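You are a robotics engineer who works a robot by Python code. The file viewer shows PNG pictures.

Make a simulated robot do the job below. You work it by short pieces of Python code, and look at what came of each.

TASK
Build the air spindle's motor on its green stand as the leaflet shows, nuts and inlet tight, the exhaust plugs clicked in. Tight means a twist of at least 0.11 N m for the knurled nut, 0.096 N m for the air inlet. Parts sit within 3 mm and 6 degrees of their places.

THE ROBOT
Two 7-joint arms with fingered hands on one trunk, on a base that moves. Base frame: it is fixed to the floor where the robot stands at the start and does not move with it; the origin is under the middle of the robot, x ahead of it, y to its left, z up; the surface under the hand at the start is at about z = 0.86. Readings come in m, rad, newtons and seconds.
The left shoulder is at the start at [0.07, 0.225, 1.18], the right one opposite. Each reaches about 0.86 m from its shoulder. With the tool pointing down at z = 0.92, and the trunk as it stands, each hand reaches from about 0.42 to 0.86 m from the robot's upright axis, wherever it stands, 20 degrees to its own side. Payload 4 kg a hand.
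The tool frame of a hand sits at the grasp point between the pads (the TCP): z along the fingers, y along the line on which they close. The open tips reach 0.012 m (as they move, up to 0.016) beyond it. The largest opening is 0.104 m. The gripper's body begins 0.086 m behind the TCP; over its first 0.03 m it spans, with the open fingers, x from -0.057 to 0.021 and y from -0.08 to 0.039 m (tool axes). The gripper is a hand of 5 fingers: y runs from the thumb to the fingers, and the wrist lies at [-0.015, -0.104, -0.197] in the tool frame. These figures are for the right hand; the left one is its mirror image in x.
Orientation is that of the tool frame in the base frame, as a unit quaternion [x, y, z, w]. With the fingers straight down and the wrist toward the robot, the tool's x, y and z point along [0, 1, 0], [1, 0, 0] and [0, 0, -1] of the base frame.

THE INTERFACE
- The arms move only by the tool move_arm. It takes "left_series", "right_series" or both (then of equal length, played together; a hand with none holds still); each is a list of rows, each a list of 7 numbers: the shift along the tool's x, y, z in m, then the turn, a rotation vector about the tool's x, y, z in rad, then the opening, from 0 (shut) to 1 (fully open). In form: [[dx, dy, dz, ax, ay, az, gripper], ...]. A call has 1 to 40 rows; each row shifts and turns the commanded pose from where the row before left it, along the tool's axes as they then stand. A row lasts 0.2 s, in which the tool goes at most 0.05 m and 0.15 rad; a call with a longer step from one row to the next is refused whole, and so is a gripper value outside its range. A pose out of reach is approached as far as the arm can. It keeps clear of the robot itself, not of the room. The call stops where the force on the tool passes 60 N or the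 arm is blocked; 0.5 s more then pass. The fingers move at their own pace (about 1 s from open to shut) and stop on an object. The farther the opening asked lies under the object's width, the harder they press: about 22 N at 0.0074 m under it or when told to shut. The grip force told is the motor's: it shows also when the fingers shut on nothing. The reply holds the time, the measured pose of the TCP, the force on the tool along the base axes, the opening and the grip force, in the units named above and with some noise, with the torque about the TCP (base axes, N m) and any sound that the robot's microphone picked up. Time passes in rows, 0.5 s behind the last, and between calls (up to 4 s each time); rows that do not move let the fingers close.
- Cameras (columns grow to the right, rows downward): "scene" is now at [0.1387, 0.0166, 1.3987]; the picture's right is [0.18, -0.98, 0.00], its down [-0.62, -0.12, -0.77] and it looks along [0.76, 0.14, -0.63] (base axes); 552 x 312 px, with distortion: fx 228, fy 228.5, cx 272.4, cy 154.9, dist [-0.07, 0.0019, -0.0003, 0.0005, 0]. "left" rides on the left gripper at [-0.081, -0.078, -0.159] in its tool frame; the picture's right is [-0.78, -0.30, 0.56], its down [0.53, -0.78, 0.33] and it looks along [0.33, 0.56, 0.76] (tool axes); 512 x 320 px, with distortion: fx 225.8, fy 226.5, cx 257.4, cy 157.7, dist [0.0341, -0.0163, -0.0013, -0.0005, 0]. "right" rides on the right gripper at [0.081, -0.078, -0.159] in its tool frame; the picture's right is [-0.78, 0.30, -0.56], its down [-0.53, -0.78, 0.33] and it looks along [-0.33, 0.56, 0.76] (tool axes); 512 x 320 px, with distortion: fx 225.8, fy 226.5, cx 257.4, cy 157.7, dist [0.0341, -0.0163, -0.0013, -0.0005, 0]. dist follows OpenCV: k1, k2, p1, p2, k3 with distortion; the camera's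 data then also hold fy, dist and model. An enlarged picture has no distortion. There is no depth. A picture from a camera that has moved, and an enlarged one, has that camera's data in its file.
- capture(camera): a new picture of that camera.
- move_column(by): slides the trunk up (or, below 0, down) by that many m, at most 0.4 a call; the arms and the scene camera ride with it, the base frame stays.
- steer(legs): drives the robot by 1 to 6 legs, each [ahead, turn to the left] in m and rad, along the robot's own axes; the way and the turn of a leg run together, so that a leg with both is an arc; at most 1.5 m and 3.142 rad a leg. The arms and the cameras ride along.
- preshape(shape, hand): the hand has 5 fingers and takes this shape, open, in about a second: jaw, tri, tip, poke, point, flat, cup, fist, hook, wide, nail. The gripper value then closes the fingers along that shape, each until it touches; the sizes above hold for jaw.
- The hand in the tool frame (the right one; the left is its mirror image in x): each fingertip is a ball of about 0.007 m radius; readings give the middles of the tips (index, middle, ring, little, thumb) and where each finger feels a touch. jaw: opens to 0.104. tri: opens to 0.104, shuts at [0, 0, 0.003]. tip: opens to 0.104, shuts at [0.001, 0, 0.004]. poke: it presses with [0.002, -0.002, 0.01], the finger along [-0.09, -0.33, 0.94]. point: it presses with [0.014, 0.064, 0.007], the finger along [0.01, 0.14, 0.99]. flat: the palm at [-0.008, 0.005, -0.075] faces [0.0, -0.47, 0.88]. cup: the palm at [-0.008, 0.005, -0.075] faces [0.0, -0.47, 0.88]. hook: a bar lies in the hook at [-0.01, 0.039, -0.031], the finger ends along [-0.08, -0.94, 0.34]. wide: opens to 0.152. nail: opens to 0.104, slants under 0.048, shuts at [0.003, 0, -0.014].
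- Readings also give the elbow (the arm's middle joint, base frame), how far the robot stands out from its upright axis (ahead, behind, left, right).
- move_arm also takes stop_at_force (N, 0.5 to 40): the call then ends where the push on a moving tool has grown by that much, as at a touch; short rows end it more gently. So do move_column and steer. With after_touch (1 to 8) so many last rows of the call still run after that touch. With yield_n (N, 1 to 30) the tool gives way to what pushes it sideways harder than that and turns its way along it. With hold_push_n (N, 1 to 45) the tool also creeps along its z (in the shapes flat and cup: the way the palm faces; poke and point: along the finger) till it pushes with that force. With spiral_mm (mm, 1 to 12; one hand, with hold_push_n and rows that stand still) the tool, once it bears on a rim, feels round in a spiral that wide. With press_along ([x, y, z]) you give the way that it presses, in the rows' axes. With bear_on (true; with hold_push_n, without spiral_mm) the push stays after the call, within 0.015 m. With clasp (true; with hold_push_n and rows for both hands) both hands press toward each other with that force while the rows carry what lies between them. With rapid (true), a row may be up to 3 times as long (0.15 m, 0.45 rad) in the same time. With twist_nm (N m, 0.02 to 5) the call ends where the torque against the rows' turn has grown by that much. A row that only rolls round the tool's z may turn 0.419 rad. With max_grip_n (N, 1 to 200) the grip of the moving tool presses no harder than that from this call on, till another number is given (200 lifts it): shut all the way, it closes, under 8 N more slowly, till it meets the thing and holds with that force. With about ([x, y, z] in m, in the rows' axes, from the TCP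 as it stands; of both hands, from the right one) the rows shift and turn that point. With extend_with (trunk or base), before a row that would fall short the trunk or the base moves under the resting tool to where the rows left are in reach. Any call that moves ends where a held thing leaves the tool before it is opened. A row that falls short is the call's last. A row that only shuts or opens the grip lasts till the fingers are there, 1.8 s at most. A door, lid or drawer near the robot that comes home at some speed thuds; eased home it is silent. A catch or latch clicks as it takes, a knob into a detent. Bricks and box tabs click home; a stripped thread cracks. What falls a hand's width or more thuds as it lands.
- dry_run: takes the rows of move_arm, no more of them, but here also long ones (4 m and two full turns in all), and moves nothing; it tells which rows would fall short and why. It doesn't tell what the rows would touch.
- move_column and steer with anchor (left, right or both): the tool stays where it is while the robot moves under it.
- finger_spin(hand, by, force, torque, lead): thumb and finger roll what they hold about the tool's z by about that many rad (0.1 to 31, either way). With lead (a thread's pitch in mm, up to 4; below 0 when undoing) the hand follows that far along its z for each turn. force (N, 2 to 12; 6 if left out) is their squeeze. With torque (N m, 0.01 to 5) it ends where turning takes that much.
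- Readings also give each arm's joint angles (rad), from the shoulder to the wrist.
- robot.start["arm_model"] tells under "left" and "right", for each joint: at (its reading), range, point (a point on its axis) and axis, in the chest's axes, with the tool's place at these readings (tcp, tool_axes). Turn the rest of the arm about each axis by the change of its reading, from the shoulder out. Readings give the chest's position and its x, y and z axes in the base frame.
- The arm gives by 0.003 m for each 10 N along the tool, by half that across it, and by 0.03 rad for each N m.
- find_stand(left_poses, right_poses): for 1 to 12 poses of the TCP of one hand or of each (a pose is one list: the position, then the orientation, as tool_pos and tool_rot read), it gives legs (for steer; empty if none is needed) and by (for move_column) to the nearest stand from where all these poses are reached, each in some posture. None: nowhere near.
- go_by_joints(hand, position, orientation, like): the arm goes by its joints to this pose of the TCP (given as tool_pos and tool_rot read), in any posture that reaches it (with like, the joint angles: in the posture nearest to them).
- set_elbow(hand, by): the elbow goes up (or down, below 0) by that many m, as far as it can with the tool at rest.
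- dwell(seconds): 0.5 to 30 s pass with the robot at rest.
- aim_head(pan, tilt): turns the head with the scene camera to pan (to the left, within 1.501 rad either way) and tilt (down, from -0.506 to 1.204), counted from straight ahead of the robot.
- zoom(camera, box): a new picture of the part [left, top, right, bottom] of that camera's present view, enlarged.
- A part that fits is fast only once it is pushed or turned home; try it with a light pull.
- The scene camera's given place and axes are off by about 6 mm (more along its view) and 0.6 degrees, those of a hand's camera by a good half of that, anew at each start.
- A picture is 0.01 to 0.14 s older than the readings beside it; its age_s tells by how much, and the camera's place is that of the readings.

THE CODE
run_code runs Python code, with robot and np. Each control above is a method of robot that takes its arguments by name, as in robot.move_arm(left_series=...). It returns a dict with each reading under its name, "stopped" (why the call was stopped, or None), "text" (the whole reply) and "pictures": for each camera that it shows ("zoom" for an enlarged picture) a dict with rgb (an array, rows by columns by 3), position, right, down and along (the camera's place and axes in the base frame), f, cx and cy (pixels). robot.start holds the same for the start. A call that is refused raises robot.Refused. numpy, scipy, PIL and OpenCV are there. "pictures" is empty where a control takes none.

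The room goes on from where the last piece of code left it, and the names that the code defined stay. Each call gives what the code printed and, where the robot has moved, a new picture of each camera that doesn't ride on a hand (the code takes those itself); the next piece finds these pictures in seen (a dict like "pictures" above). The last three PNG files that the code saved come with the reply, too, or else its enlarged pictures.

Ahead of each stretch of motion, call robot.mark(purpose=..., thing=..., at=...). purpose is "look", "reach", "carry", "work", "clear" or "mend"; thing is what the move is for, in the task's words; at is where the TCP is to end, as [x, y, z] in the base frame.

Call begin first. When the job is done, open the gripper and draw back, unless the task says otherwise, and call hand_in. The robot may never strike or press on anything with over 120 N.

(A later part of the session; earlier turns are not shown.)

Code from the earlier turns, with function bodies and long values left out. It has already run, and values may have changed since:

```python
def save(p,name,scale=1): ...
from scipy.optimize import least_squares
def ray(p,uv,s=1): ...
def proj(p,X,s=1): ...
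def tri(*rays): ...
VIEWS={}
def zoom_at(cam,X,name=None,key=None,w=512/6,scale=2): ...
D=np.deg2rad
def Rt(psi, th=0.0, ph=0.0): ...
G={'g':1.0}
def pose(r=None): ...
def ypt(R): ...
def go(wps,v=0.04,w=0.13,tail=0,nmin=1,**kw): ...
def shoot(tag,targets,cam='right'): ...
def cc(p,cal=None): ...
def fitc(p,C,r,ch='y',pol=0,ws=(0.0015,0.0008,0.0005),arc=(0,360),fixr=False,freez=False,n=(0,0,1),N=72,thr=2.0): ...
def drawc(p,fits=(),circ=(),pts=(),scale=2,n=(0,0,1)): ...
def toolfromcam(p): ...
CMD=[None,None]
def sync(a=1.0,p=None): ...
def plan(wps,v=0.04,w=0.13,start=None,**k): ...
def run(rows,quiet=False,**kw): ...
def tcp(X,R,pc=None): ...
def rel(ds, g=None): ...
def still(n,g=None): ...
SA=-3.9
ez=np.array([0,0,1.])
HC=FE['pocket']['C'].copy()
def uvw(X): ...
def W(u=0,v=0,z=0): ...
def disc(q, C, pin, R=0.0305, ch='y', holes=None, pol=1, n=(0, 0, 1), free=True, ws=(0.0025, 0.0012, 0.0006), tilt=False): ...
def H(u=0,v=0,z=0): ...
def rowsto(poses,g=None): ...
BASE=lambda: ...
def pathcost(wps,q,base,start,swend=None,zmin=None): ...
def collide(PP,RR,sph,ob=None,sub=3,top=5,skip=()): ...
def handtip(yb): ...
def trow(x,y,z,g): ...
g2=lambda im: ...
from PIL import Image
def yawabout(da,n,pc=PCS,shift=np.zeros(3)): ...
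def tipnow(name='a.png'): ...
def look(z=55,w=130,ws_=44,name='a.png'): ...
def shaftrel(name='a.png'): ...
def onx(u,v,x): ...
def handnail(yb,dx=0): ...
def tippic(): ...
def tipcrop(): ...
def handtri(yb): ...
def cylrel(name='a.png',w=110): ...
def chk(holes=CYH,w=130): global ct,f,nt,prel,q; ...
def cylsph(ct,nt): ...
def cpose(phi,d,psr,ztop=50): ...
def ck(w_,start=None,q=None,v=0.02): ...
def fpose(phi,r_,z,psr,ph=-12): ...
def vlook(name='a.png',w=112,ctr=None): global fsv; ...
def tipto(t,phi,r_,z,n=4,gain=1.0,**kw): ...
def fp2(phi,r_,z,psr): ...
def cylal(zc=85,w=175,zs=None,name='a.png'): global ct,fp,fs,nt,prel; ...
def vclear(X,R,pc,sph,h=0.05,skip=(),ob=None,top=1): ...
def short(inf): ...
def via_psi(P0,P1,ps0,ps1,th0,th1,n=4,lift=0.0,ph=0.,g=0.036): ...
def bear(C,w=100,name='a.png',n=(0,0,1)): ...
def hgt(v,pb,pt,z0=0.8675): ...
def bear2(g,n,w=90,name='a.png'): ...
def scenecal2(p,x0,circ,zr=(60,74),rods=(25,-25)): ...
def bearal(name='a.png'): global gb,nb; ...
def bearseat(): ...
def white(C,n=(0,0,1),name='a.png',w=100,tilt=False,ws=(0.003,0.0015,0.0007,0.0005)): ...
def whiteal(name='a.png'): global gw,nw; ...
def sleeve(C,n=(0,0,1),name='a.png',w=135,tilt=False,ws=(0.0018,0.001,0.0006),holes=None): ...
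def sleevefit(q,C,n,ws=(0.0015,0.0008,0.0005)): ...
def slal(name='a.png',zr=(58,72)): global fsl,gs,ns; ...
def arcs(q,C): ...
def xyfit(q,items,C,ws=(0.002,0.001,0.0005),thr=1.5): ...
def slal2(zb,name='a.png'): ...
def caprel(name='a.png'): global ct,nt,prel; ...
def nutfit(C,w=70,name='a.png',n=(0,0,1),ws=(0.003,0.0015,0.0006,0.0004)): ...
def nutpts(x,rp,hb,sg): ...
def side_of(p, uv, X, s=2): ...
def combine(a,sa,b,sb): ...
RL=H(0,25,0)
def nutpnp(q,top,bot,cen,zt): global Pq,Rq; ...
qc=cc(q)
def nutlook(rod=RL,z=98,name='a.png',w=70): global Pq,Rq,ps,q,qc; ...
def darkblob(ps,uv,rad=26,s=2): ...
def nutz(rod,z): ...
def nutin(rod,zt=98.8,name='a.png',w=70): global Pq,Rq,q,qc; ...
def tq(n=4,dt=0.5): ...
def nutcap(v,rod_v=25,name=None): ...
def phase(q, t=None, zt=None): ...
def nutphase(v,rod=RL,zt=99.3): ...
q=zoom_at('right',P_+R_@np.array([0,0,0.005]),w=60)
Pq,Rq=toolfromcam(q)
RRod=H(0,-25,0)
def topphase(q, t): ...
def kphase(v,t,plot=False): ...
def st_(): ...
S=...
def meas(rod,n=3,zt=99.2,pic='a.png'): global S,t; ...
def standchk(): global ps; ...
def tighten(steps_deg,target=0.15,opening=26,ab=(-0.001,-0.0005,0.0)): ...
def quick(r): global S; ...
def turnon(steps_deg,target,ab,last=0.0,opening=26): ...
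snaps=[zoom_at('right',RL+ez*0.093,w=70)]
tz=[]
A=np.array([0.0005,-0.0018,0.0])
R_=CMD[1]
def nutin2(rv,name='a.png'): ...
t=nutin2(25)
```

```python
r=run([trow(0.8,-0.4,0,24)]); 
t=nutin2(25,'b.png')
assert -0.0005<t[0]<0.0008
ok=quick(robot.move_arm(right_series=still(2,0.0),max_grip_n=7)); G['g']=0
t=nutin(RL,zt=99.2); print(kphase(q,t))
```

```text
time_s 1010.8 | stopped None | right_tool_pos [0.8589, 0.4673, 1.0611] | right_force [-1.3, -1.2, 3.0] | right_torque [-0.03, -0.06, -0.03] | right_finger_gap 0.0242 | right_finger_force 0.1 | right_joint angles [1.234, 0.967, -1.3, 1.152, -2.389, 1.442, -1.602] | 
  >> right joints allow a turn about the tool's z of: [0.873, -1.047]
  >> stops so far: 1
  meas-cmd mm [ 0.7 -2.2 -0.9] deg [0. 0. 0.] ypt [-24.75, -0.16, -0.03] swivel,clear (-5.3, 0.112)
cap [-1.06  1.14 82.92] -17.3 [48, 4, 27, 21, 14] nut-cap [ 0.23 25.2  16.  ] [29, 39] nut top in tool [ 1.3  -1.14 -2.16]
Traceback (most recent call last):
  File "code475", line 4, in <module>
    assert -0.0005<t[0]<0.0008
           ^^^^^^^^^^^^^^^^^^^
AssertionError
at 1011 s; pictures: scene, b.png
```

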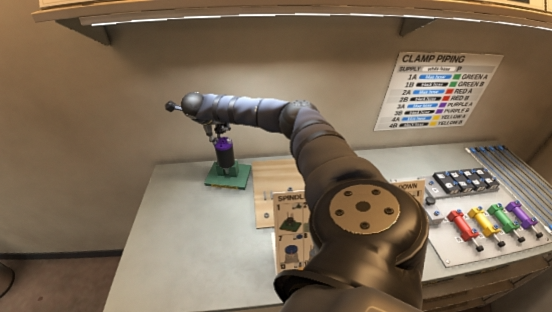

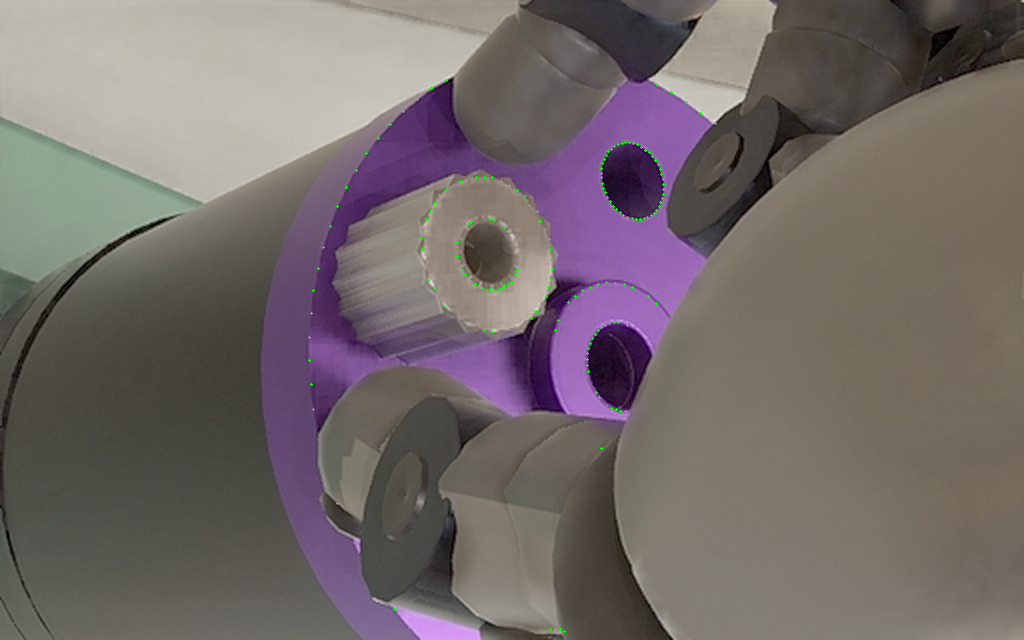

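```python
r=run([trow(0.8,0,-0.6,24)]+still(2,0.024)); st_()
t=nutin2(25,'b.png')
```

```text
time_s 1011.5 | stopped None | right_tool_pos [0.86, 0.4687, 1.0607] | right_force [-0.3, -0.5, 1.2] | right_torque [0.03, -0.04, -0.03] | right_finger_gap 0.0241 | right_finger_force 0.0 | right_joint angles [1.236, 0.963, -1.3, 1.143, -2.389, 1.44, -1.606] | 
  >> right_mean force: [-0.11, 0.19, 1.17]
  >> right joints allow a turn about the tool's z of: [0.698, -1.047]
  >> stops so far: 1
  meas-cmd mm [ 1.5 -1.5 -1.9] deg [0.  0.  0.1] ypt [-24.65, -0.16, -0.03] swivel,clear (-5.4, 0.112)
   idx [-0.8 19.1  4.1] thb [  1.2 -20.1   2.5] touch []
cap [-2.22  0.43 82.94] -17.2 [41, 1, 27, 18, 10] nut-cap [ 0.29 25.24 16.  ] [31, 37] nut top in tool [-0.09 -1.75 -2.34]
at 1012 s; pictures: scene, b.png
```

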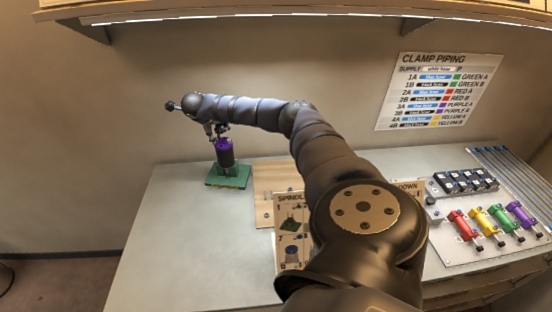

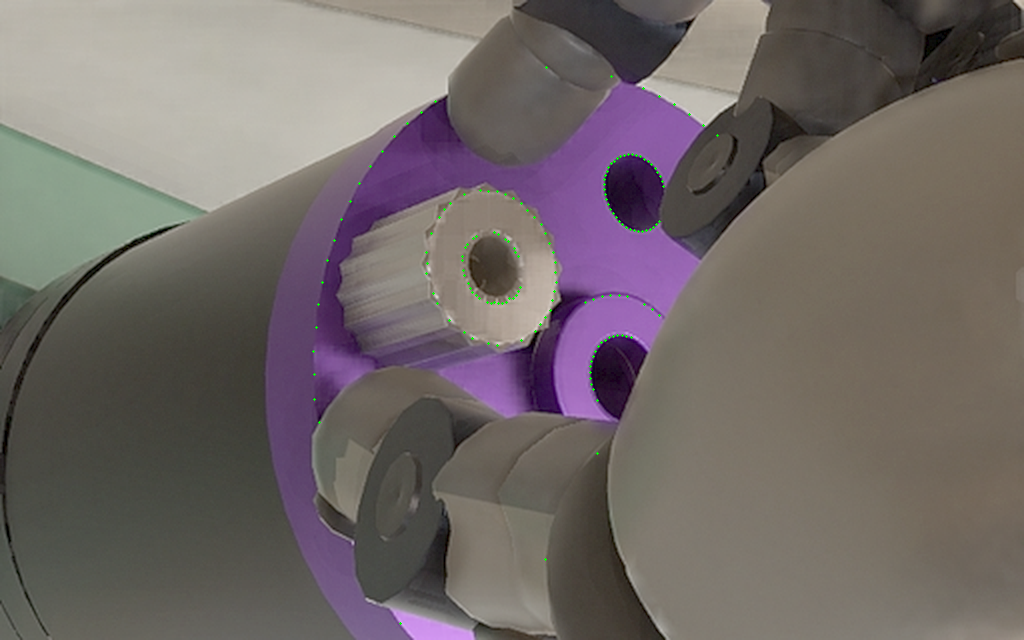

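```python
r=robot.move_arm(right_series=still(2,0.0),max_grip_n=7); ok=quick(r); G['g']=0
assert ok and r['right_finger_gap']>0.0095
r=robot.move_arm(right_series=still(2,0.0),max_grip_n=200); ok=quick(r)
snaps=[zoom_at('right',RL+ez*0.093,w=70)]; tz=[]
for a in(14,11,8,7):
    if not ok: break
    n=int(np.ceil(D(a)/0.045)); r=robot.move_arm(right_series=[[0,0,0,0,0,float(D(a)/n),0.0]]*n,about=[-0.0004,-0.0012,0.0],twist_nm=0.12); ok=quick(r); tz.append(r['right_torque'][2])
    snaps.append(zoom_at('right',RL+ez*0.093,w=70))
    if r['stopped'] or (len(tz)>1 and tz[-1]+tz[-2]>0.29) or tz[-1]>0.18: break
if ok: r=robot.dwell(seconds=0.5); quick(r); tz.append(r['right_torque'][2])
r=robot.move_arm(right_series=[trow(0,0,0,26)],max_grip_n=7); G['g']=26/104; quick(r); sync(1)
t=nutin(RL,zt=99.2); print(ok,tz,kphase(q,t))
for v in snaps: t_,_,_=nutphase(v); print(ypt(toolfromcam(v)[1])[0],(t_*1e3).round(1),kphase(v,t_))
```

```text
t 1013.3 tz -0.02 F tool [-0.  -0.4 -0.5] grip 6.4 gap 0.0089 psi -24.6 [0.8596 0.4691 1.0607] None []
   idx [0.6 7.4 2.8] thb [ -1.1 -13.8   3.6] touch [[-0.1, 6.1, 2.7], None, None, None, [-0.5, -10.4, 3.4]]
Traceback (most recent call last):
  File "code477", line 3, in <module>
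    assert ok and r['right_finger_gap']>0.0095
           ^^^^^^^^^^^^^^^^^^^^^^^^^^^^^^^^^^^
AssertionError
at 1013 s; pictures: scene
```

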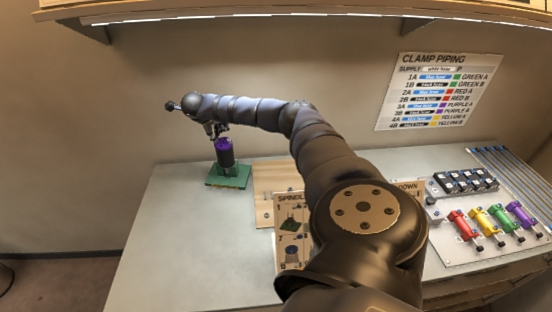

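```python
t=nutin(RL,zt=99.2); print(kphase(q,t)); standchk()
```

```text
nut top [-2.05  0.89 99.2 ] [30, 22] in tool [-0.2  -1.37 -2.61]
{'tool': 21.0, 'world': 0.7, 'w2': 1.0, 'c': 1.28}
scene: nut top hole [356.  289.8] side -0.91 height 98.65
plug hole (np.float64(-0.37965354021327746), np.float64(82.45965740626993))
at 1013 s; pictures: a.png, b.png
```

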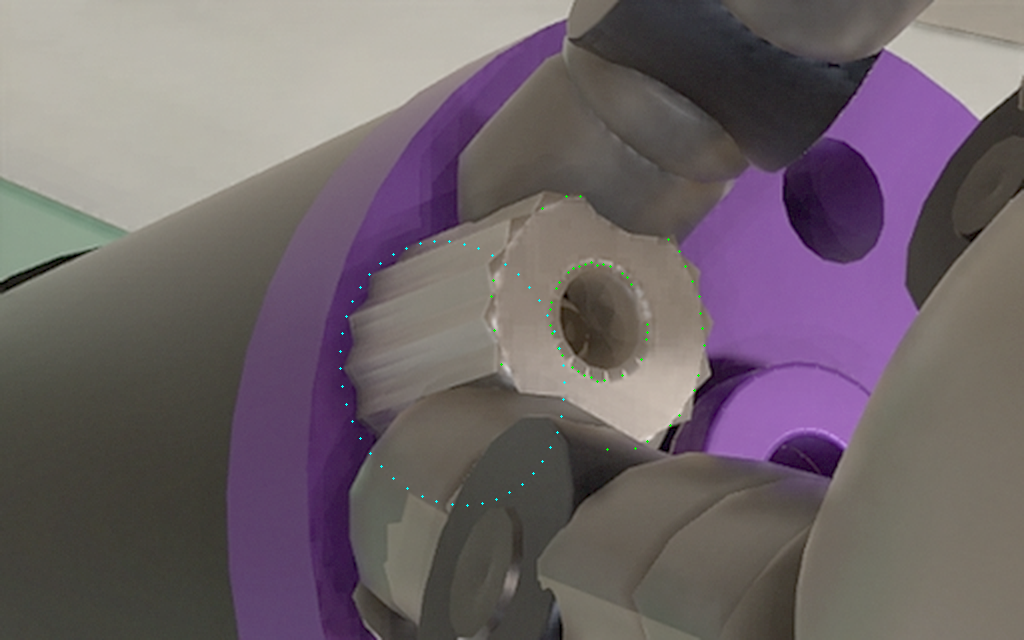

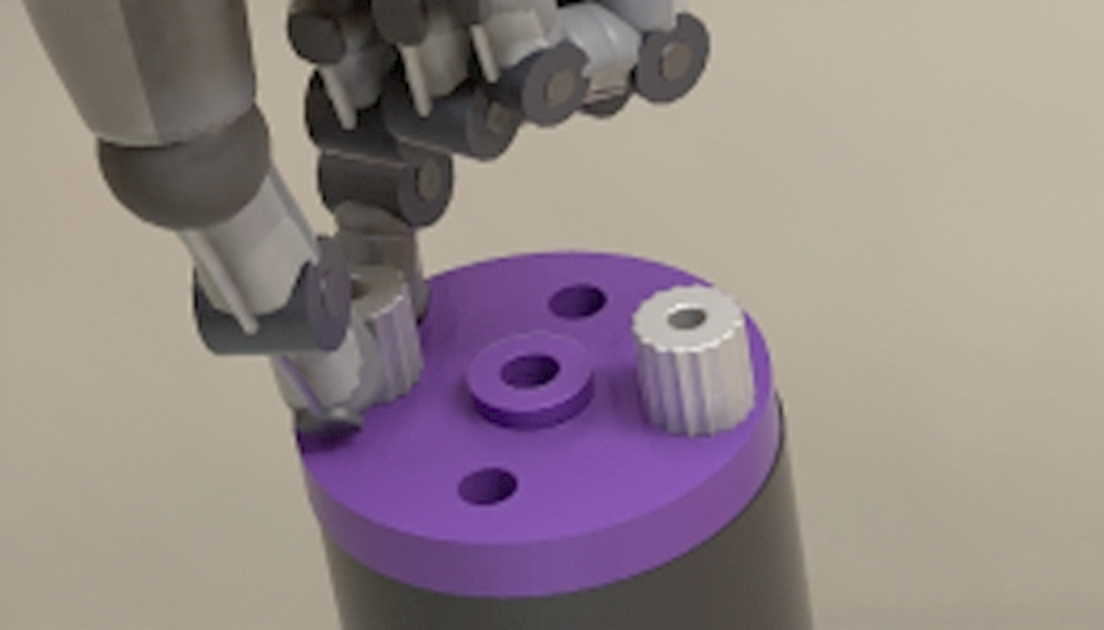

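```python
r=robot.move_arm(right_series=still(2,0.0),max_grip_n=15); ok=quick(r)
snaps=[zoom_at('right',RL+ez*0.093,w=70)]; tz=[]
for i,a in enumerate((14,11,8,7)):
    if not ok: break
    n=int(np.ceil(D(a)/0.045)); kw={'max_grip_n':200} if (i==1 and r['right_finger_gap']>0.005) else {}
    r=robot.move_arm(right_series=[[0,0,0,0,0,float(D(a)/n),0.0]]*n,about=[-0.0004,-0.0012,0.0],twist_nm=0.12,**kw); ok=quick(r); tz.append(r['right_torque'][2])
    snaps.append(zoom_at('right',RL+ez*0.093,w=70))
    if r['stopped'] or (len(tz)>1 and tz[-1]+tz[-2]>0.30) or tz[-1]>0.18: break
if ok: r=robot.dwell(seconds=0.5); quick(r); tz.append(r['right_torque'][2])
r=robot.move_arm(right_series=[trow(0,0,0,26)],max_grip_n=7); G['g']=26/104; quick(r); sync(1)
t=nutin(RL,zt=99.2); print(ok,tz,kphase(q,t))
for v in snaps: t_,_,_=nutphase(v); print(ypt(toolfromcam(v)[1])[0],(t_*1e3).round(1),kphase(v,t_))
```

```text
t 1014.1 tz 0.0 F tool [-0.2 -1.   0. ] grip 14.7 gap 0.0079 psi -24.6 [0.8596 0.4692 1.0606] None []
   idx [1.8 6.9 3.4] thb [ -0.8 -11.9   1.3] touch [[1.3, 6.6, 3.2], None, None, None, [-0.3, -9.0, 1.9]]
  t 1016.0 tz 0.08 F tool [ 3.2 -0.8 -0. ] grip 15.3 gap 0.0066 psi -38.7 [0.8594 0.4691 1.0621] None []
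   idx [2.1 5.5 3.6] thb [  0.  -11.9   3.3] touch [[2.2, 6.1, 3.0], None, None, None, [0.6, -9.0, 2.7]]
  t 1017.2 tz 0.14 F tool [ 3.8 -1.6 -0.7] grip 22.0 gap 0.0062 psi -49.5 [0.8615 0.4698 1.0617] None []
   idx [2.1 5.5 3.6] thb [ -1.9 -11.8   2.6] touch [[-1.3, 6.7, 6.4], None, None, None, [-2.6, -8.4, 2.2]]
  t 1018.8 tz 0.03 F tool [3.6 4.3 2.3] grip 22.4 gap 0.0045 psi -58.4 [0.8639 0.4643 1.0604] stopped in row 4 (right hand): the held thing left the tool; the commanded pose is now the measured one []
   idx [3.1 0.6 1. ] thb [11.5  6.6 -3.9] touch []
  t 1021.1 tz -0.03 F tool [ 4.1  3.9 -1.4] grip 0.0 gap 0.0276 psi -58.4 [0.8643 0.4635 1.0607] None []
   idx [-0.3 19.1  3.5] thb [ -3.2 -24.9   3.9] touch []
nut top [-1.05  1.78 99.2 ] [25, 23] in tool [-2.6  -7.16 -1.67]
False [0.08, 0.14, 0.03] {'tool': 10.0, 'world': 1.0, 'w2': 0.0, 'c': 1.27}
-24.7 [-0.4 -1.3 -2.5] {'tool': 20.5, 'world': 0.2, 'w2': 2.5, 'c': 1.22}
-38.67 [-1.3 -1.6 -2.7] {'tool': 5.5, 'world': 21.7, 'w2': 3.5, 'c': 1.18}
-49.5 [-2.6 -1.1 -2.9] {'tool': 17.0, 'world': 21.5, 'w2': 22.1, 'c': 1.3}
-58.35 [-3.3 -8.2 -2.9] {'tool': 9.5, 'world': 0.3, 'w2': 1.5, 'c': 1.43}
at 1021 s; pictures: scene, a.png
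```

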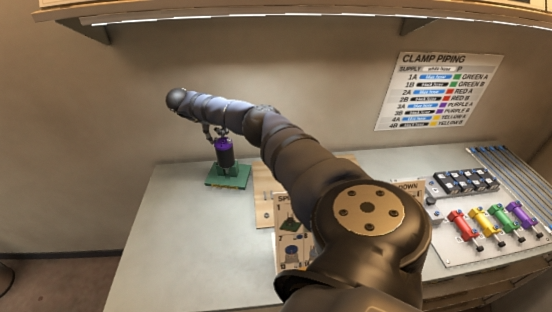

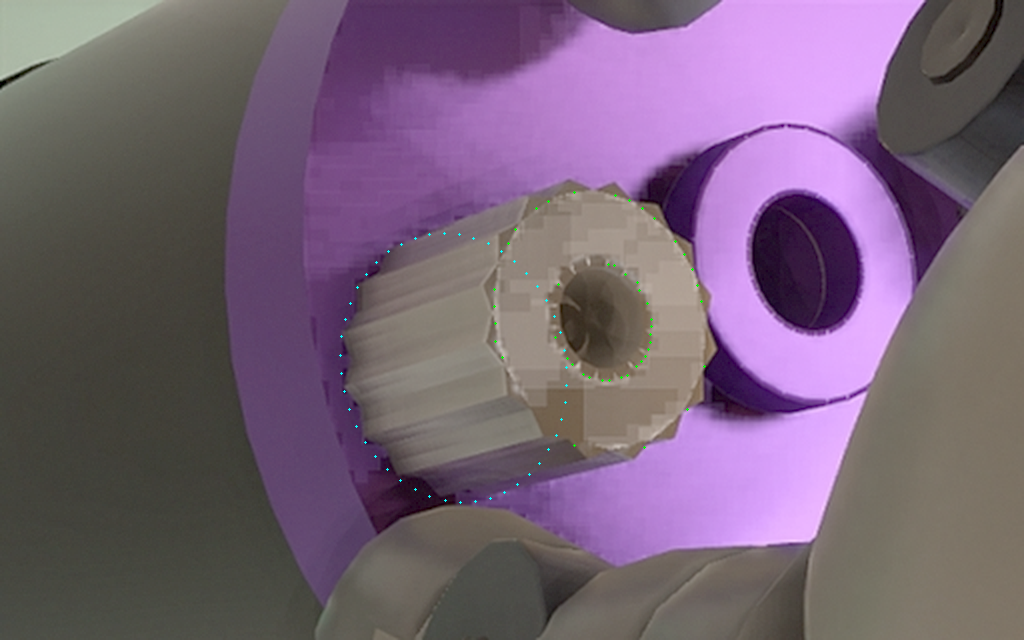

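```python
robot.mark(purpose='clear',thing='knurled nut',at=[float(x) for x in pose()[0]+ez*0.028])
r=robot.dwell(seconds=0.5); quick(r)
r=run([trow(0,0,-3,34),trow(0,0,-10,34),trow(0,0,-15,34)],stop_at_force=6); sync(1); st_()
standchk(); nutz(RRod,99)
ims=[VIEWS[k]['rgb'] for k in ['36_inlet','40_inlet','5_inlet','3_inlet']]
im=np.vstack([np.hstack(ims[:2]),np.hstack(ims[2:])]); save({'rgb':g2(im)},'a.png',1.6)
```

```text
t 1021.6 tz 0.01 F tool [-0.  -0.3 -0.5] grip 0.0 gap 0.0259 psi -58.4 [0.8625 0.4637 1.0616] None []
   idx [-0.3 19.1  3.5] thb [  0.  -21.7   3.2] touch []
time_s 1023.2 | stopped None | right_tool_pos [0.8625, 0.4653, 1.0913] | right_force [-0.5, -0.6, -0.4] | right_torque [0.02, -0.05, 0.02] | right_finger_gap 0.0318 | right_finger_force 0.0 | right_joint angles [1.353, 0.738, -1.29, 0.764, -2.402, 1.74, -1.299] | 
  >> right joints allow a turn about the tool's z of: [0.175, -1.745]
  >> stops so far: 1
  meas-cmd mm [-1.7  1.7  2.6] deg [-0.11 -0.03  0.47] ypt [-57.95, -0.02, -0.47] swivel,clear (-10.4, 0.122)
   idx [ 0.2 23.9  4.4] thb [ -0.5 -24.9   2.8] touch []
scene: nut top hole [351.5 289.2] side -0.33 height 98.93
plug hole (np.float64(-0.33054920010134775), np.float64(82.61134190510356))
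scene: nut top hole [687.2 318.1] side -0.17 height 98.57
at 1023 s; pictures: scene, b.png, a.png
```

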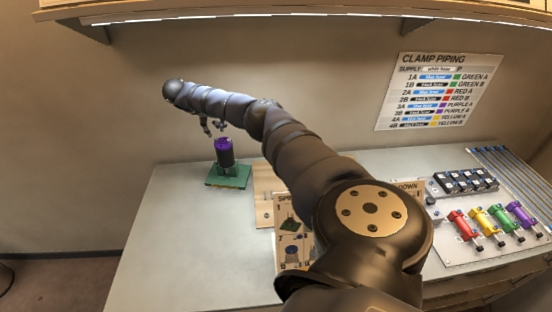

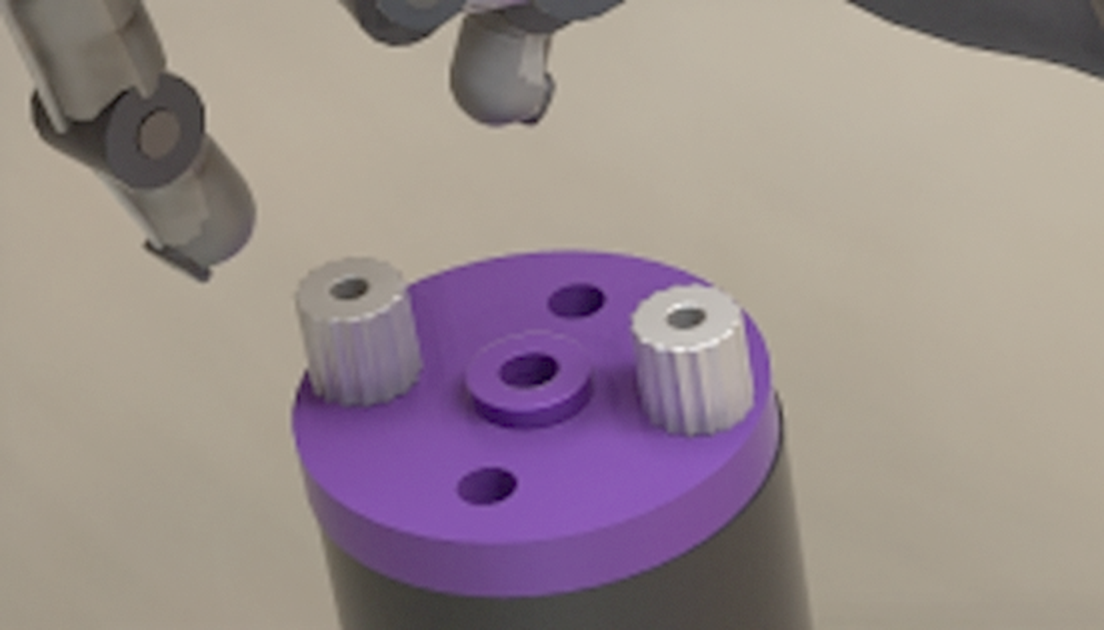

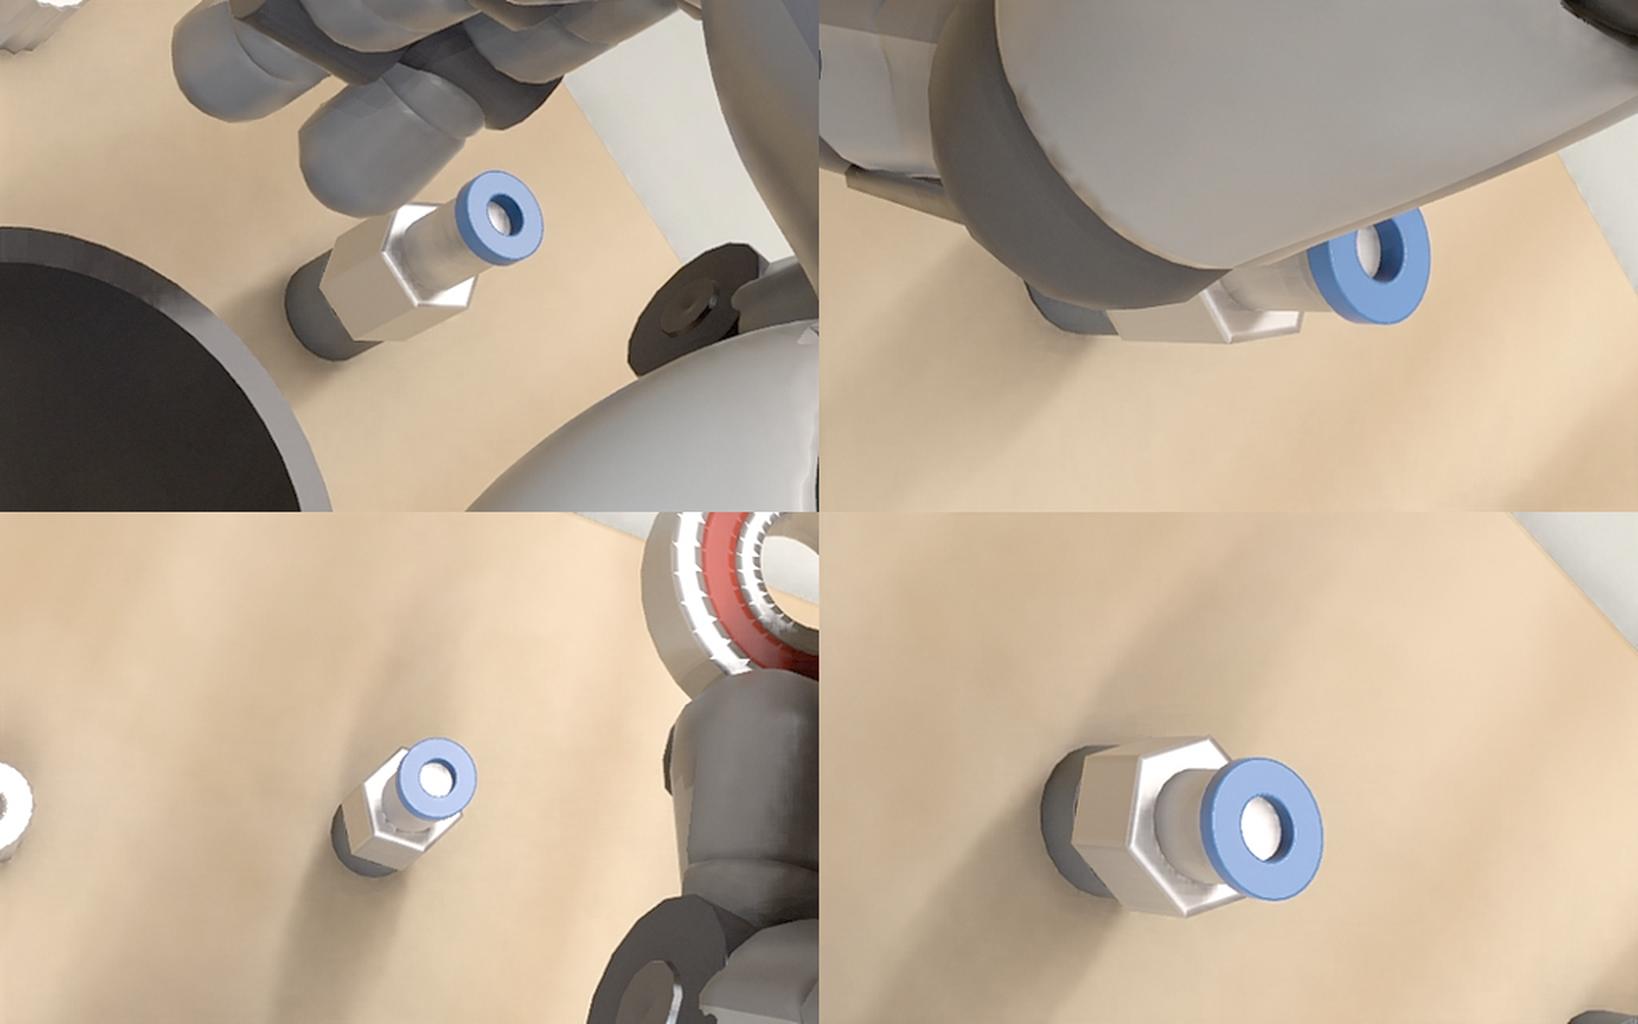

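```python
V36,V5,V3=[cc(VIEWS[k]) for k in('36_inlet','5_inlet','3_inlet')]
print(tri(ray(V36,(504,214),1.6),ray(V5,(438,266),1.6),ray(V3,(448,316),1.6)))
obs={0:dict(v=V36,ring=(504,214),top=[(400,207),(384,251),(418,304),(468,305)],bot=[(336,237),(319,284),(351,339),(404,340)]),
     1:dict(v=V3,ring=(448,316),top=[(321,246),(393,225),(306,336),(368,402)],bot=[(261,245),(252,329)])}
def fn(x):
    o=[]
    for k,ob in obs.items():
        c=np.r_[x[0:2],0]*1e-3+(np.r_[x[7:9],0]*1e-3 if k else 0); a=D(x[2]+np.arange(6)*60); ring=np.c_[np.cos(a),np.sin(a),0*a]*x[3]*1e-3
        o.append(proj(ob['v'],c+ez*x[6]*1e-3,1.6)-ob['ring'])
        for key,z in(('top',x[4]),('bot',x[5])):
            uv=proj(ob['v'],c+ring+ez*z*1e-3,1.6)
            for u in ob[key]: d=uv-u; o.append(d[np.argmin((d**2).sum(1))])
    return np.concatenate(o+[x[7:9]*3])
best=min((least_squares(fn,[735.4,-57.6,a0,8,895,878,911,0,0]) for a0 in range(0,60,10)),key=lambda s:s.cost); print(best.x.round(2),np.sqrt(np.mean(best.fun**2)))
x=best.x; c=np.r_[x[0:2],0]*1e-3
ims=[drawc(VIEWS[k],circ=[(c+ez*x[6]*1e-3,0.006),(c+ez*0.8675,0.007),(c+ez*x[4]*1e-3,0.005)],pts=[c+ez*z*1e-3+x[3]*1e-3*np.array([np.cos(D(x[2]+60*i)),np.sin(D(x[2]+60*i)),0]) for i in range(6) for z in(x[4],x[5])]) for k in('36_inlet','40_inlet')]
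save({'rgb':np.hstack(ims)},'a.png',0.9)
z=np.array(Image.open('/workdir/runs/start0/pics/007_zoom.png').convert('RGB')); save({'rgb':g2(z[40:220,60:360])},'b.png',5)
```

```text
(array([ 0.7356, -0.057 ,  0.912 ]), [0.00045483514173982827, 0.0013418709277402425, 0.0015771878575256855])
[735.58 -58.93  56.86   8.98 892.81 876.09 909.72  -1.    -0.35] 1.8736289790089482
at 1023 s; pictures: a.png, b.png
```

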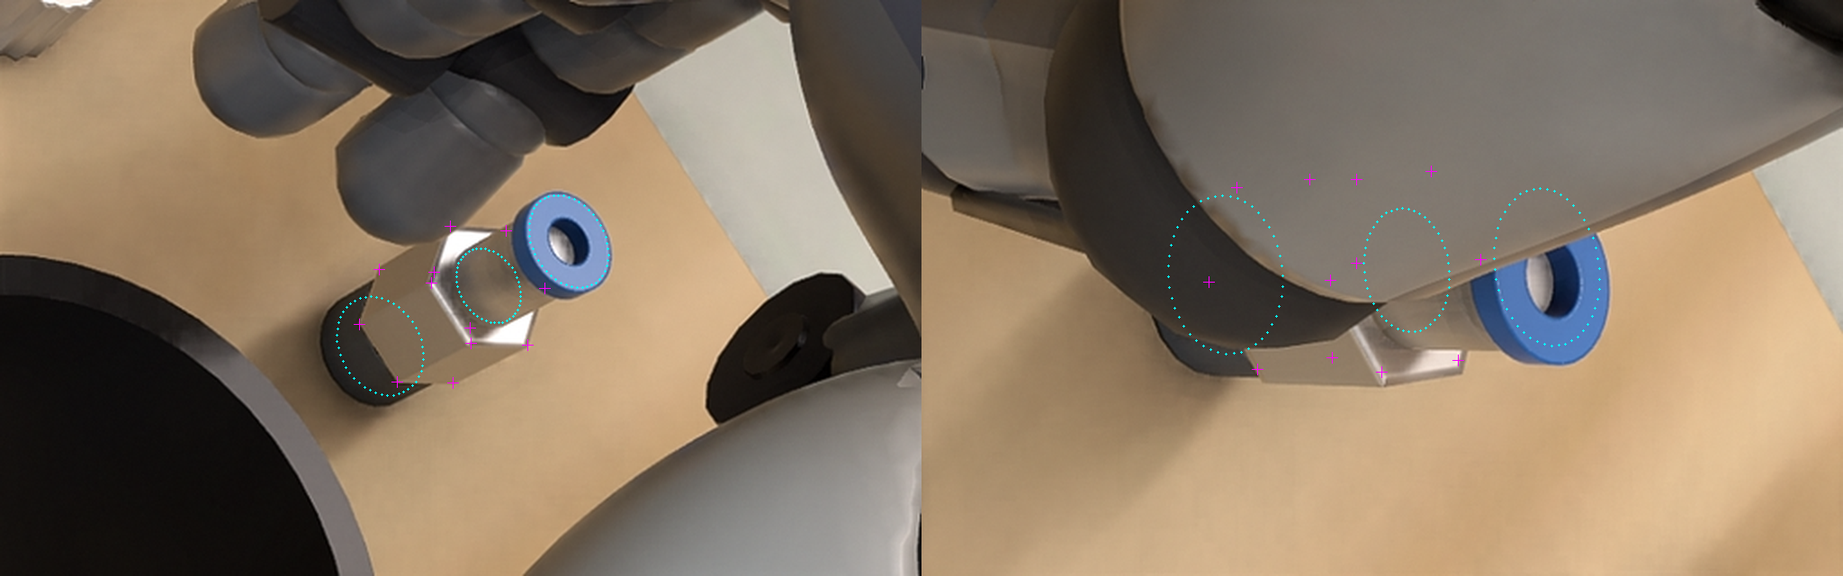

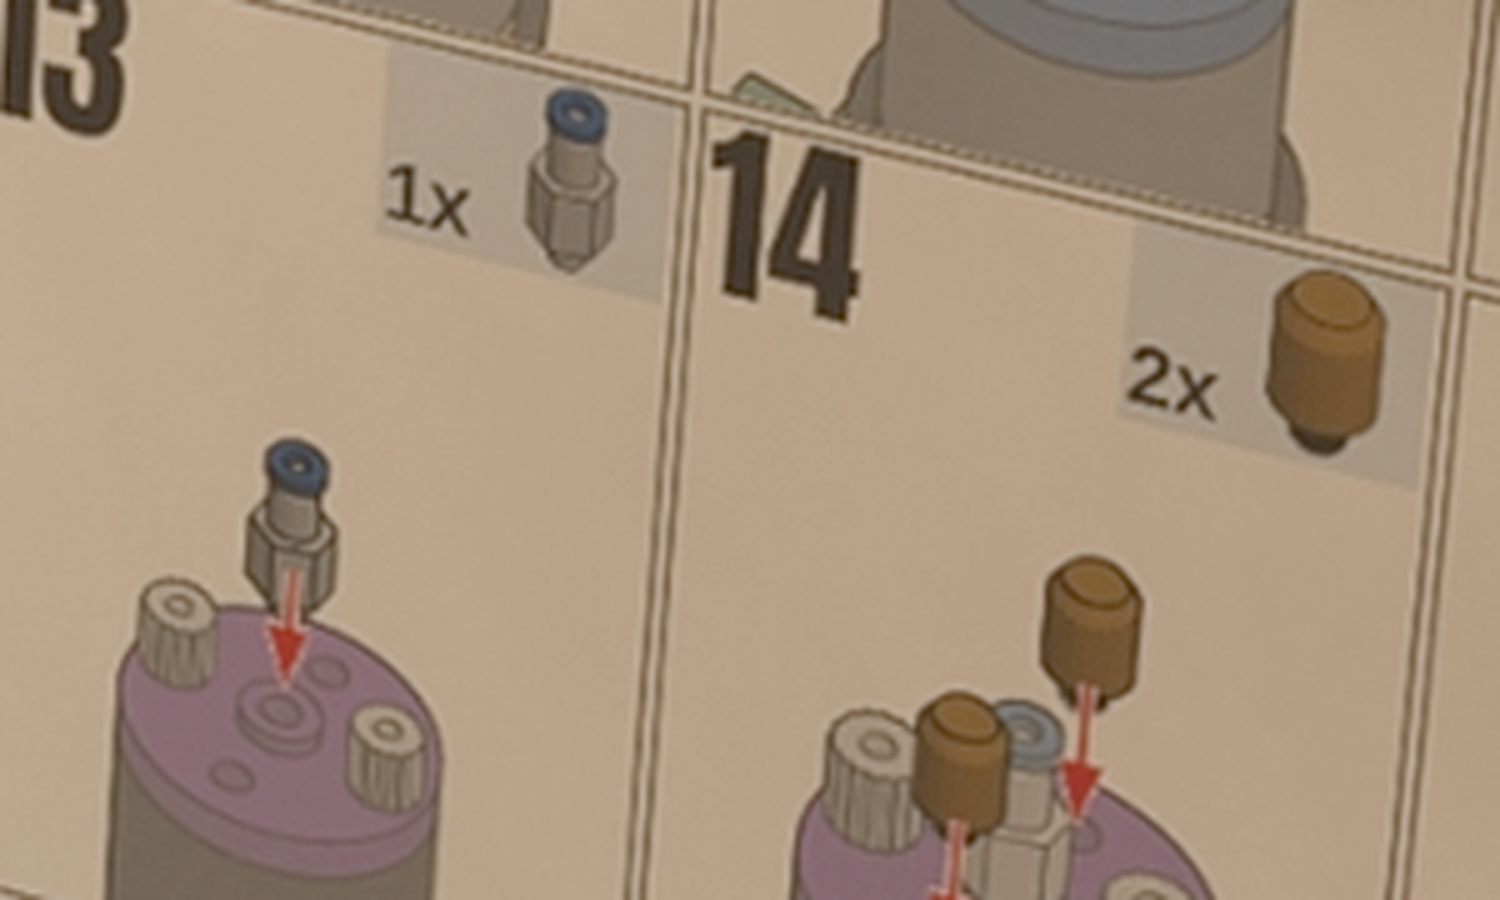

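```python
IN=np.array([0.7352,-0.0582,0.8890]); PTIP=np.array([0.0005,-0.0012,0.0035])
q0=np.array(S['right_joint angles']); st=(CMD[0].copy(),CMD[1].copy())
for ps_ in(-33,-42,-85,-93):
    Rn=Rt(ps_); Pn=tcp(IN,Rn,PTIP)
    w_=[(np.array([0.845,0.36,1.11]),Rt(-56),0.03),(np.array([0.785,0.12,1.06]),Rt((ps_-56)/2),0.03),(Pn+[0.004,0.015,0.09],Rn,0.03),(Pn,Rn,0.028)]
    inf=pathcost(w_,q0,BASE(),st)[1]
    RI=Rt(-27); PI=tcp(H(0,0,115),RI,PTIP)
    w2=[(Pn+ez*0.04,Rn,0),(np.array([0.785,0.12,1.05]),Rt((ps_-27)/2),0),(PI+[-0.01,-0.08,0.02],RI,0),(PI,RI,0)]
    print(ps_,[(k,float(c)) for k,c,i,p in vclear(IN,Rn,PTIP,np.vstack([handtip(22),handtip(13)]),skip=('table','inlet'),top=2)],short(inf),'\n    ',short(pathcost(w2,inf['q'],BASE(),(Pn,Rn))[1]))
```

```text
-33 [('p1', 25.1), ('p2', 38.1)] {'n': 17.0, 'mg': 0.11, 'elb': -0.002, 'clr': 0.047, 'err': 0.0, 'wall': 0.068, 'sw': 64.0, 'q': array([ 1.28,  1.77, -2.46,  1.28, -2.62,  0.3 , -0.96])} 
     {'n': 16.0, 'mg': 0.28, 'elb': -0.006, 'clr': 0.055, 'err': 0.0, 'wall': 0.056, 'sw': -7.0, 'q': array([ 1.2 ,  1.05, -1.22,  1.26, -2.4 ,  1.52, -1.59])}
-42 [('p1', 26.1), ('p2', 42.3)] {'n': 17.0, 'mg': 0.21, 'elb': -0.005, 'clr': 0.056, 'err': 0.0, 'wall': 0.068, 'sw': 68.0, 'q': array([ 1.04,  1.72, -2.28,  1.28, -2.47,  0.38, -0.9 ])} 
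     {'n': 16.0, 'mg': 0.39, 'elb': -0.011, 'clr': 0.063, 'err': 0.0, 'wall': 0.056, 'sw': -6.0, 'q': array([ 1.22,  1.05, -1.25,  1.26, -2.39,  1.52, -1.58])}
-85 [('p2', 29.7), ('p1', 42.0)] {'n': 17.0, 'mg': 0.21, 'elb': -0.03, 'clr': 0.088, 'err': 0.0, 'wall': 0.068, 'sw': 62.0, 'q': array([ 0.8 ,  1.58, -1.94,  1.11, -1.76,  0.82, -0.91])} 
     {'n': 16.0, 'mg': 0.47, 'elb': -0.03, 'clr': 0.097, 'err': 0.0, 'wall': 0.056, 'sw': -7.0, 'q': array([ 1.21,  1.05, -1.24,  1.26, -2.39,  1.52, -1.58])}
-93 [('p2', 29.2), ('p1', 45.7)] {'n': 17.0, 'mg': 0.21, 'elb': -0.035, 'clr': 0.092, 'err': 0.0, 'wall': 0.068, 'sw': 61.0, 'q': array([ 0.78,  1.54, -1.91,  1.04, -1.65,  0.9 , -0.9 ])} 
     {'n': 16.0, 'mg': 0.47, 'elb': -0.035, 'clr': 0.101, 'err': 0.0, 'wall': 0.056, 'sw': -7.0, 'q': array([ 1.21,  1.05, -1.24,  1.26, -2.39,  1.52, -1.58])}
at 1023 s; pictures: none, as the robot has not moved
```

```python
Rn=Rt(-93); Pn=tcp(IN,Rn,PTIP)
robot.mark(purpose='reach',thing='air inlet',at=[float(x) for x in Pn])
w_=[(np.array([0.845,0.36,1.11]),Rt(-58),0.03),(np.array([0.785,0.12,1.06]),Rt(-76),0.03),(Pn+[0.004,0.015,0.095],Rn,0.03),(Pn+ez*0.034,Rn,0.03)]
inf=pathcost(w_,q0,BASE(),st)[1]; print(short(inf))
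rows,PP,RR=plan(w_); cl=collide(PP,RR,handtip(23),skip=('table',),top=3); print(cl)
assert inf['mg']>0.05 and cl[0][1]>4
r=go(w_,tail=1); st_()
shoot('41',{'p1':np.array([0.674,-0.024,0.885]),'p2':np.array([0.670,-0.079,0.885])})
HEXR=0.0090
def hexpts(C,a,Rm=np.eye(3),zt=-0.0170,zb=-0.0336):
    an=D(a+np.arange(6)*60); ring=np.c_[np.cos(an),np.sin(an),0*an]*HEXR
    return C+(ring+[0,0,zt])@Rm.T,C+(ring+[0,0,zb])@Rm.T
def inlet(C,a=56.9,w=85,name='a.png'):
    global q,Pq,Rq,qc
    q=zoom_at('right',C-ez*0.015,w=w); Pq,Rq=toolfromcam(q); qc=cc(q)
    f=fitc(q,C,0.0032,'y',0,ws=(0.002,0.001,0.0005),fixr=False); f2=fitc(q,f['C'],0.0062,'b',-1,ws=(0.0015,0.0007,0.0004),arc=arcs(q,C)(100,260))
    print('ring hole',f['C'].round(4),'r %.2f'%(f['r']*1e3),f['n'],'outer',f2['C'].round(4),'r %.2f'%(f2['r']*1e3),f2['n'],'in tool',(Rq.T@(f2['C']-Pq)*1e3).round(2))
    T,B=hexpts(f2['C'],a); save({'rgb':g2(drawc(q,[f,f2],pts=list(T)+list(B)))},name); return f2['C']
Ci=inlet(np.array([0.7352,-0.0582,0.9110]),w=100); print(Pq)
```

```text
{'n': 17.0, 'mg': 0.19, 'elb': -0.035, 'clr': 0.107, 'err': 0.0, 'wall': 0.068, 'sw': 55.0, 'q': array([ 0.82,  1.64, -1.84,  1.14, -1.72,  0.99, -0.9 ])}
[('inlet', np.float64(11.3), 17, [0.0, -24.0, 3.0]), ('nutL', np.float64(20.7), 1, [0.0, -24.0, 3.0]), ('rodL', np.float64(26.1), 1, [0.0, -24.0, 3.0])]
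time_s 1027.2 | stopped None | right_tool_pos [0.7316, -0.0573, 0.9237] | right_force [0.3, 0.0, 0.5] | right_torque [-0.03, -0.01, 0.0] | right_finger_gap 0.0293 | right_finger_force 0.2 | right_joint angles [0.771, 1.632, -1.798, 1.143, -1.723, 0.976, -0.894] | 
  >> right joints allow a turn about the tool's z of: [0.698, -1.92]
  >> stops so far: 1
  meas-cmd mm [-3.   2.1 -2.8] deg [ 0.23 -0.12 -0.09] ypt [-93.09, 0.11, 0.23] swivel,clear (55.4, 0.104)
   idx [-0.4 21.5  3.5] thb [  0.6 -22.9   2.5] touch []
ring hole [ 0.7356 -0.0576  0.911 ] r 2.99 53 outer [ 0.7357 -0.0575  0.911 ] r 6.39 72 in tool [ 4.07 -1.63 10.86]
[ 0.7315 -0.0589  0.9219]
at 1027 s; pictures: scene, a.png
```

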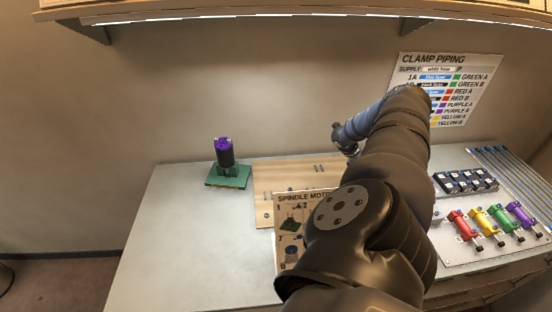

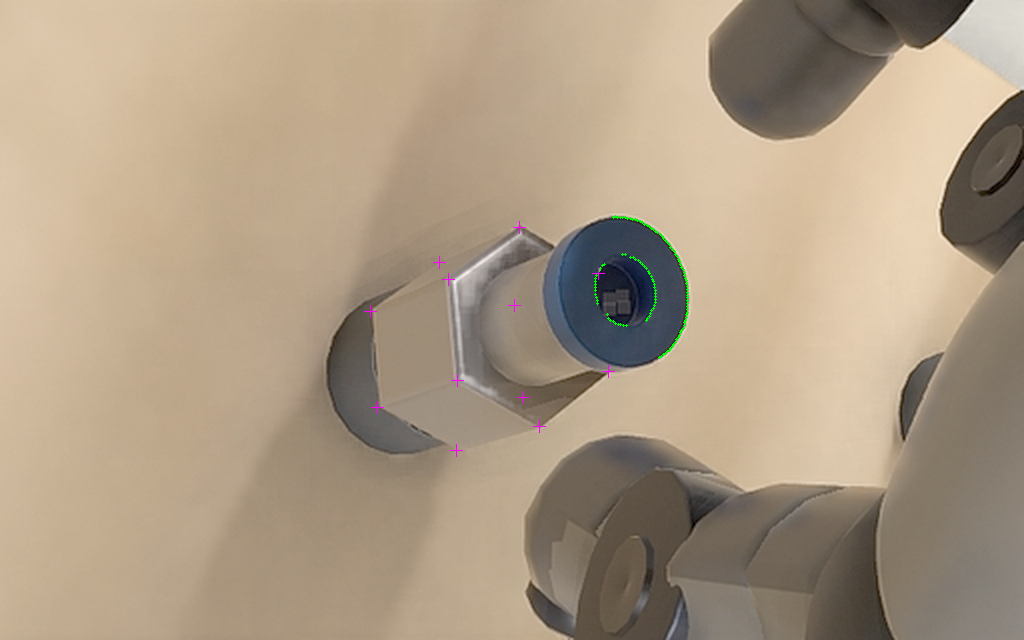

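```python
dx,dy,dz=2.7,0.0,30.3
r=run([trow(dx*0.6,dy*0.6,dz*0.38,30),trow(dx*0.4,dy*0.4,dz*0.33,28),trow(0,0,dz*0.19,27),trow(0,0,dz*0.10,26)]+still(1,0.026),stop_at_force=3); st_()
Ci=inlet(Ci,w=85); print(Pq)
```

```text
time_s 1028.9 | stopped None | right_tool_pos [0.7356, -0.059, 0.8932] | right_force [-0.3, -0.8, 1.0] | right_torque [-0.02, 0.0, -0.03] | right_finger_gap 0.0253 | right_finger_force 0.0 | right_joint angles [0.724, 1.536, -1.833, 1.031, -1.653, 0.911, -0.908] | 
  >> right joints allow a turn about the tool's z of: [0.698, -1.047]
  >> stops so far: 1
  meas-cmd mm [ 1.2 -1.7 -0.2] deg [ 0.11 -0.    0.  ] ypt [-93.09, 0.11, 0.35] swivel,clear (60.0, 0.093)
   idx [-0.3 19.6  4.5] thb [  0.7 -21.4   3. ] touch []
ring hole [ 0.7366 -0.0578  0.911 ] r 3.04 43 outer [ 0.7367 -0.0576  0.911 ] r 6.40 72 in tool [ -0.47  -1.67 -19.38]
[ 0.7371 -0.0592  0.8916]
at 1029 s; pictures: scene, a.png
```

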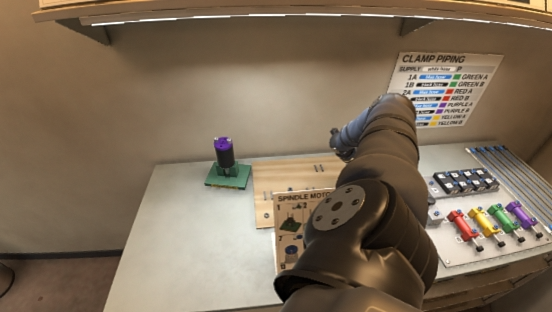

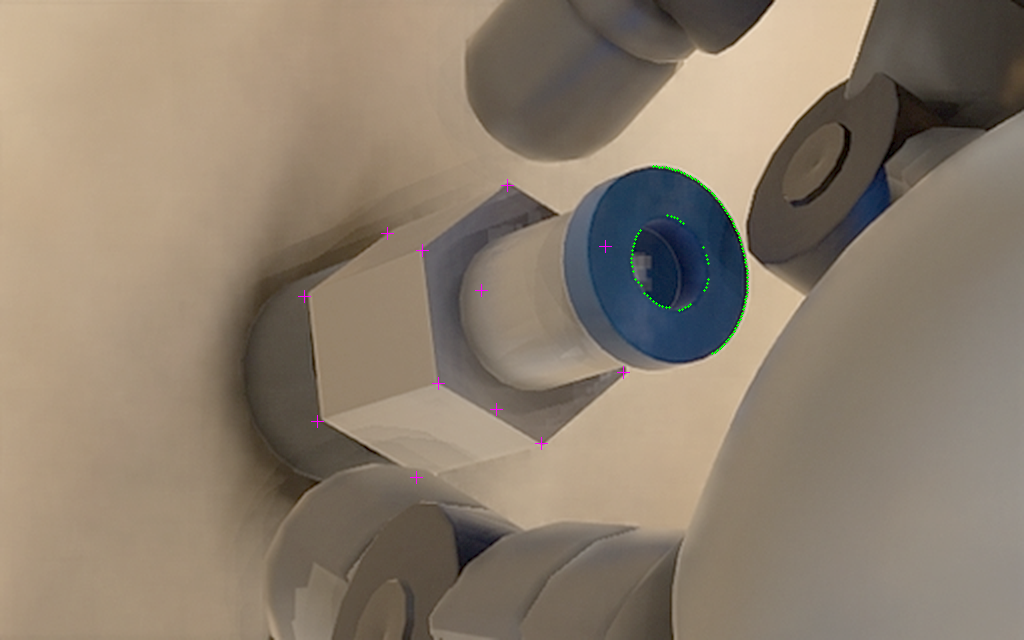

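```python
r=run([trow(-0.7,0,0,22)]+still(2,0.0),max_grip_n=7); st_()
assert r['right_finger_force']>4 and r['right_finger_gap']>0.006
robot.mark(purpose='carry',thing='air inlet',at=[float(x) for x in H(0,0,104)])
r=run(rel([[0,0,z] for z in(0.002,0.004,0.005,0.006,0.007)],0.0),stop_at_force=5); st_()
P_,R_=pose(); Ci=inlet(P_+R_@np.array([0.0002,-0.0015,-0.019]),w=95); VIEWS['inlet_held']=q
```

```text
time_s 1031.2 | stopped None | right_tool_pos [0.7358, -0.0589, 0.8929] | right_force [-0.3, 0.7, 0.0] | right_torque [0.01, -0.01, 0.0] | right_finger_gap 0.0188 | right_finger_force 6.2 | right_joint angles [0.724, 1.539, -1.833, 1.037, -1.655, 0.911, -0.904] | 
  >> right_mean force: [0.45, 1.32, 0.2]
  >> right_touch: [[0.0003, 0.0087, 0.0037], -, -, -, [0.0013, -0.0093, 0.0029]]
  >> right joints allow a turn about the tool's z of: [0.698, -1.047]
  >> stops so far: 1
  meas-cmd mm [ 2.1 -1.6 -0.5] deg [ 0.11 -0.    0.  ] ypt [-93.09, 0.11, 0.35] swivel,clear (60.0, 0.092)
   idx [ 1.2 13.8  3.7] thb [ -0.1 -15.2   3. ] touch [[0.3, 8.7, 3.7], None, None, None, [1.3, -9.3, 2.9]]
time_s 1032.9 | stopped None | right_tool_pos [0.7343, -0.0599, 0.9167] | right_force [0.4, -0.7, -0.2] | right_torque [-0.01, -0.04, -0.02] | right_finger_gap 0.0188 | right_finger_force 6.7 | right_joint angles [0.749, 1.607, -1.794, 1.11, -1.703, 0.96, -0.902] | 
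  >> right_touch: [[0.0006, 0.009, 0.0029], -, -, -, [0.0006, -0.009, 0.0027]]
  >> right joints allow a turn about the tool's z of: [0.698, -1.745]
  >> stops so far: 1
  meas-cmd mm [ 0.6 -2.6 -0.7] deg [0. 0. 0.] ypt [-93.09, 0.11, 0.23] swivel,clear (56.4, 0.102)
   idx [ 1.2 13.8  3.7] thb [ -0.1 -15.2   3. ] touch [[0.6, 9.0, 2.9], None, None, None, [0.6, -9.0, 2.7]]
ring hole [ 0.736  -0.0582  0.9357] r 3.07 25 outer [ 0.7365 -0.058   0.9357] r 6.44 10 in tool [  3.18  -1.84 -21.34]
at 1033 s; pictures: scene, a.png
```

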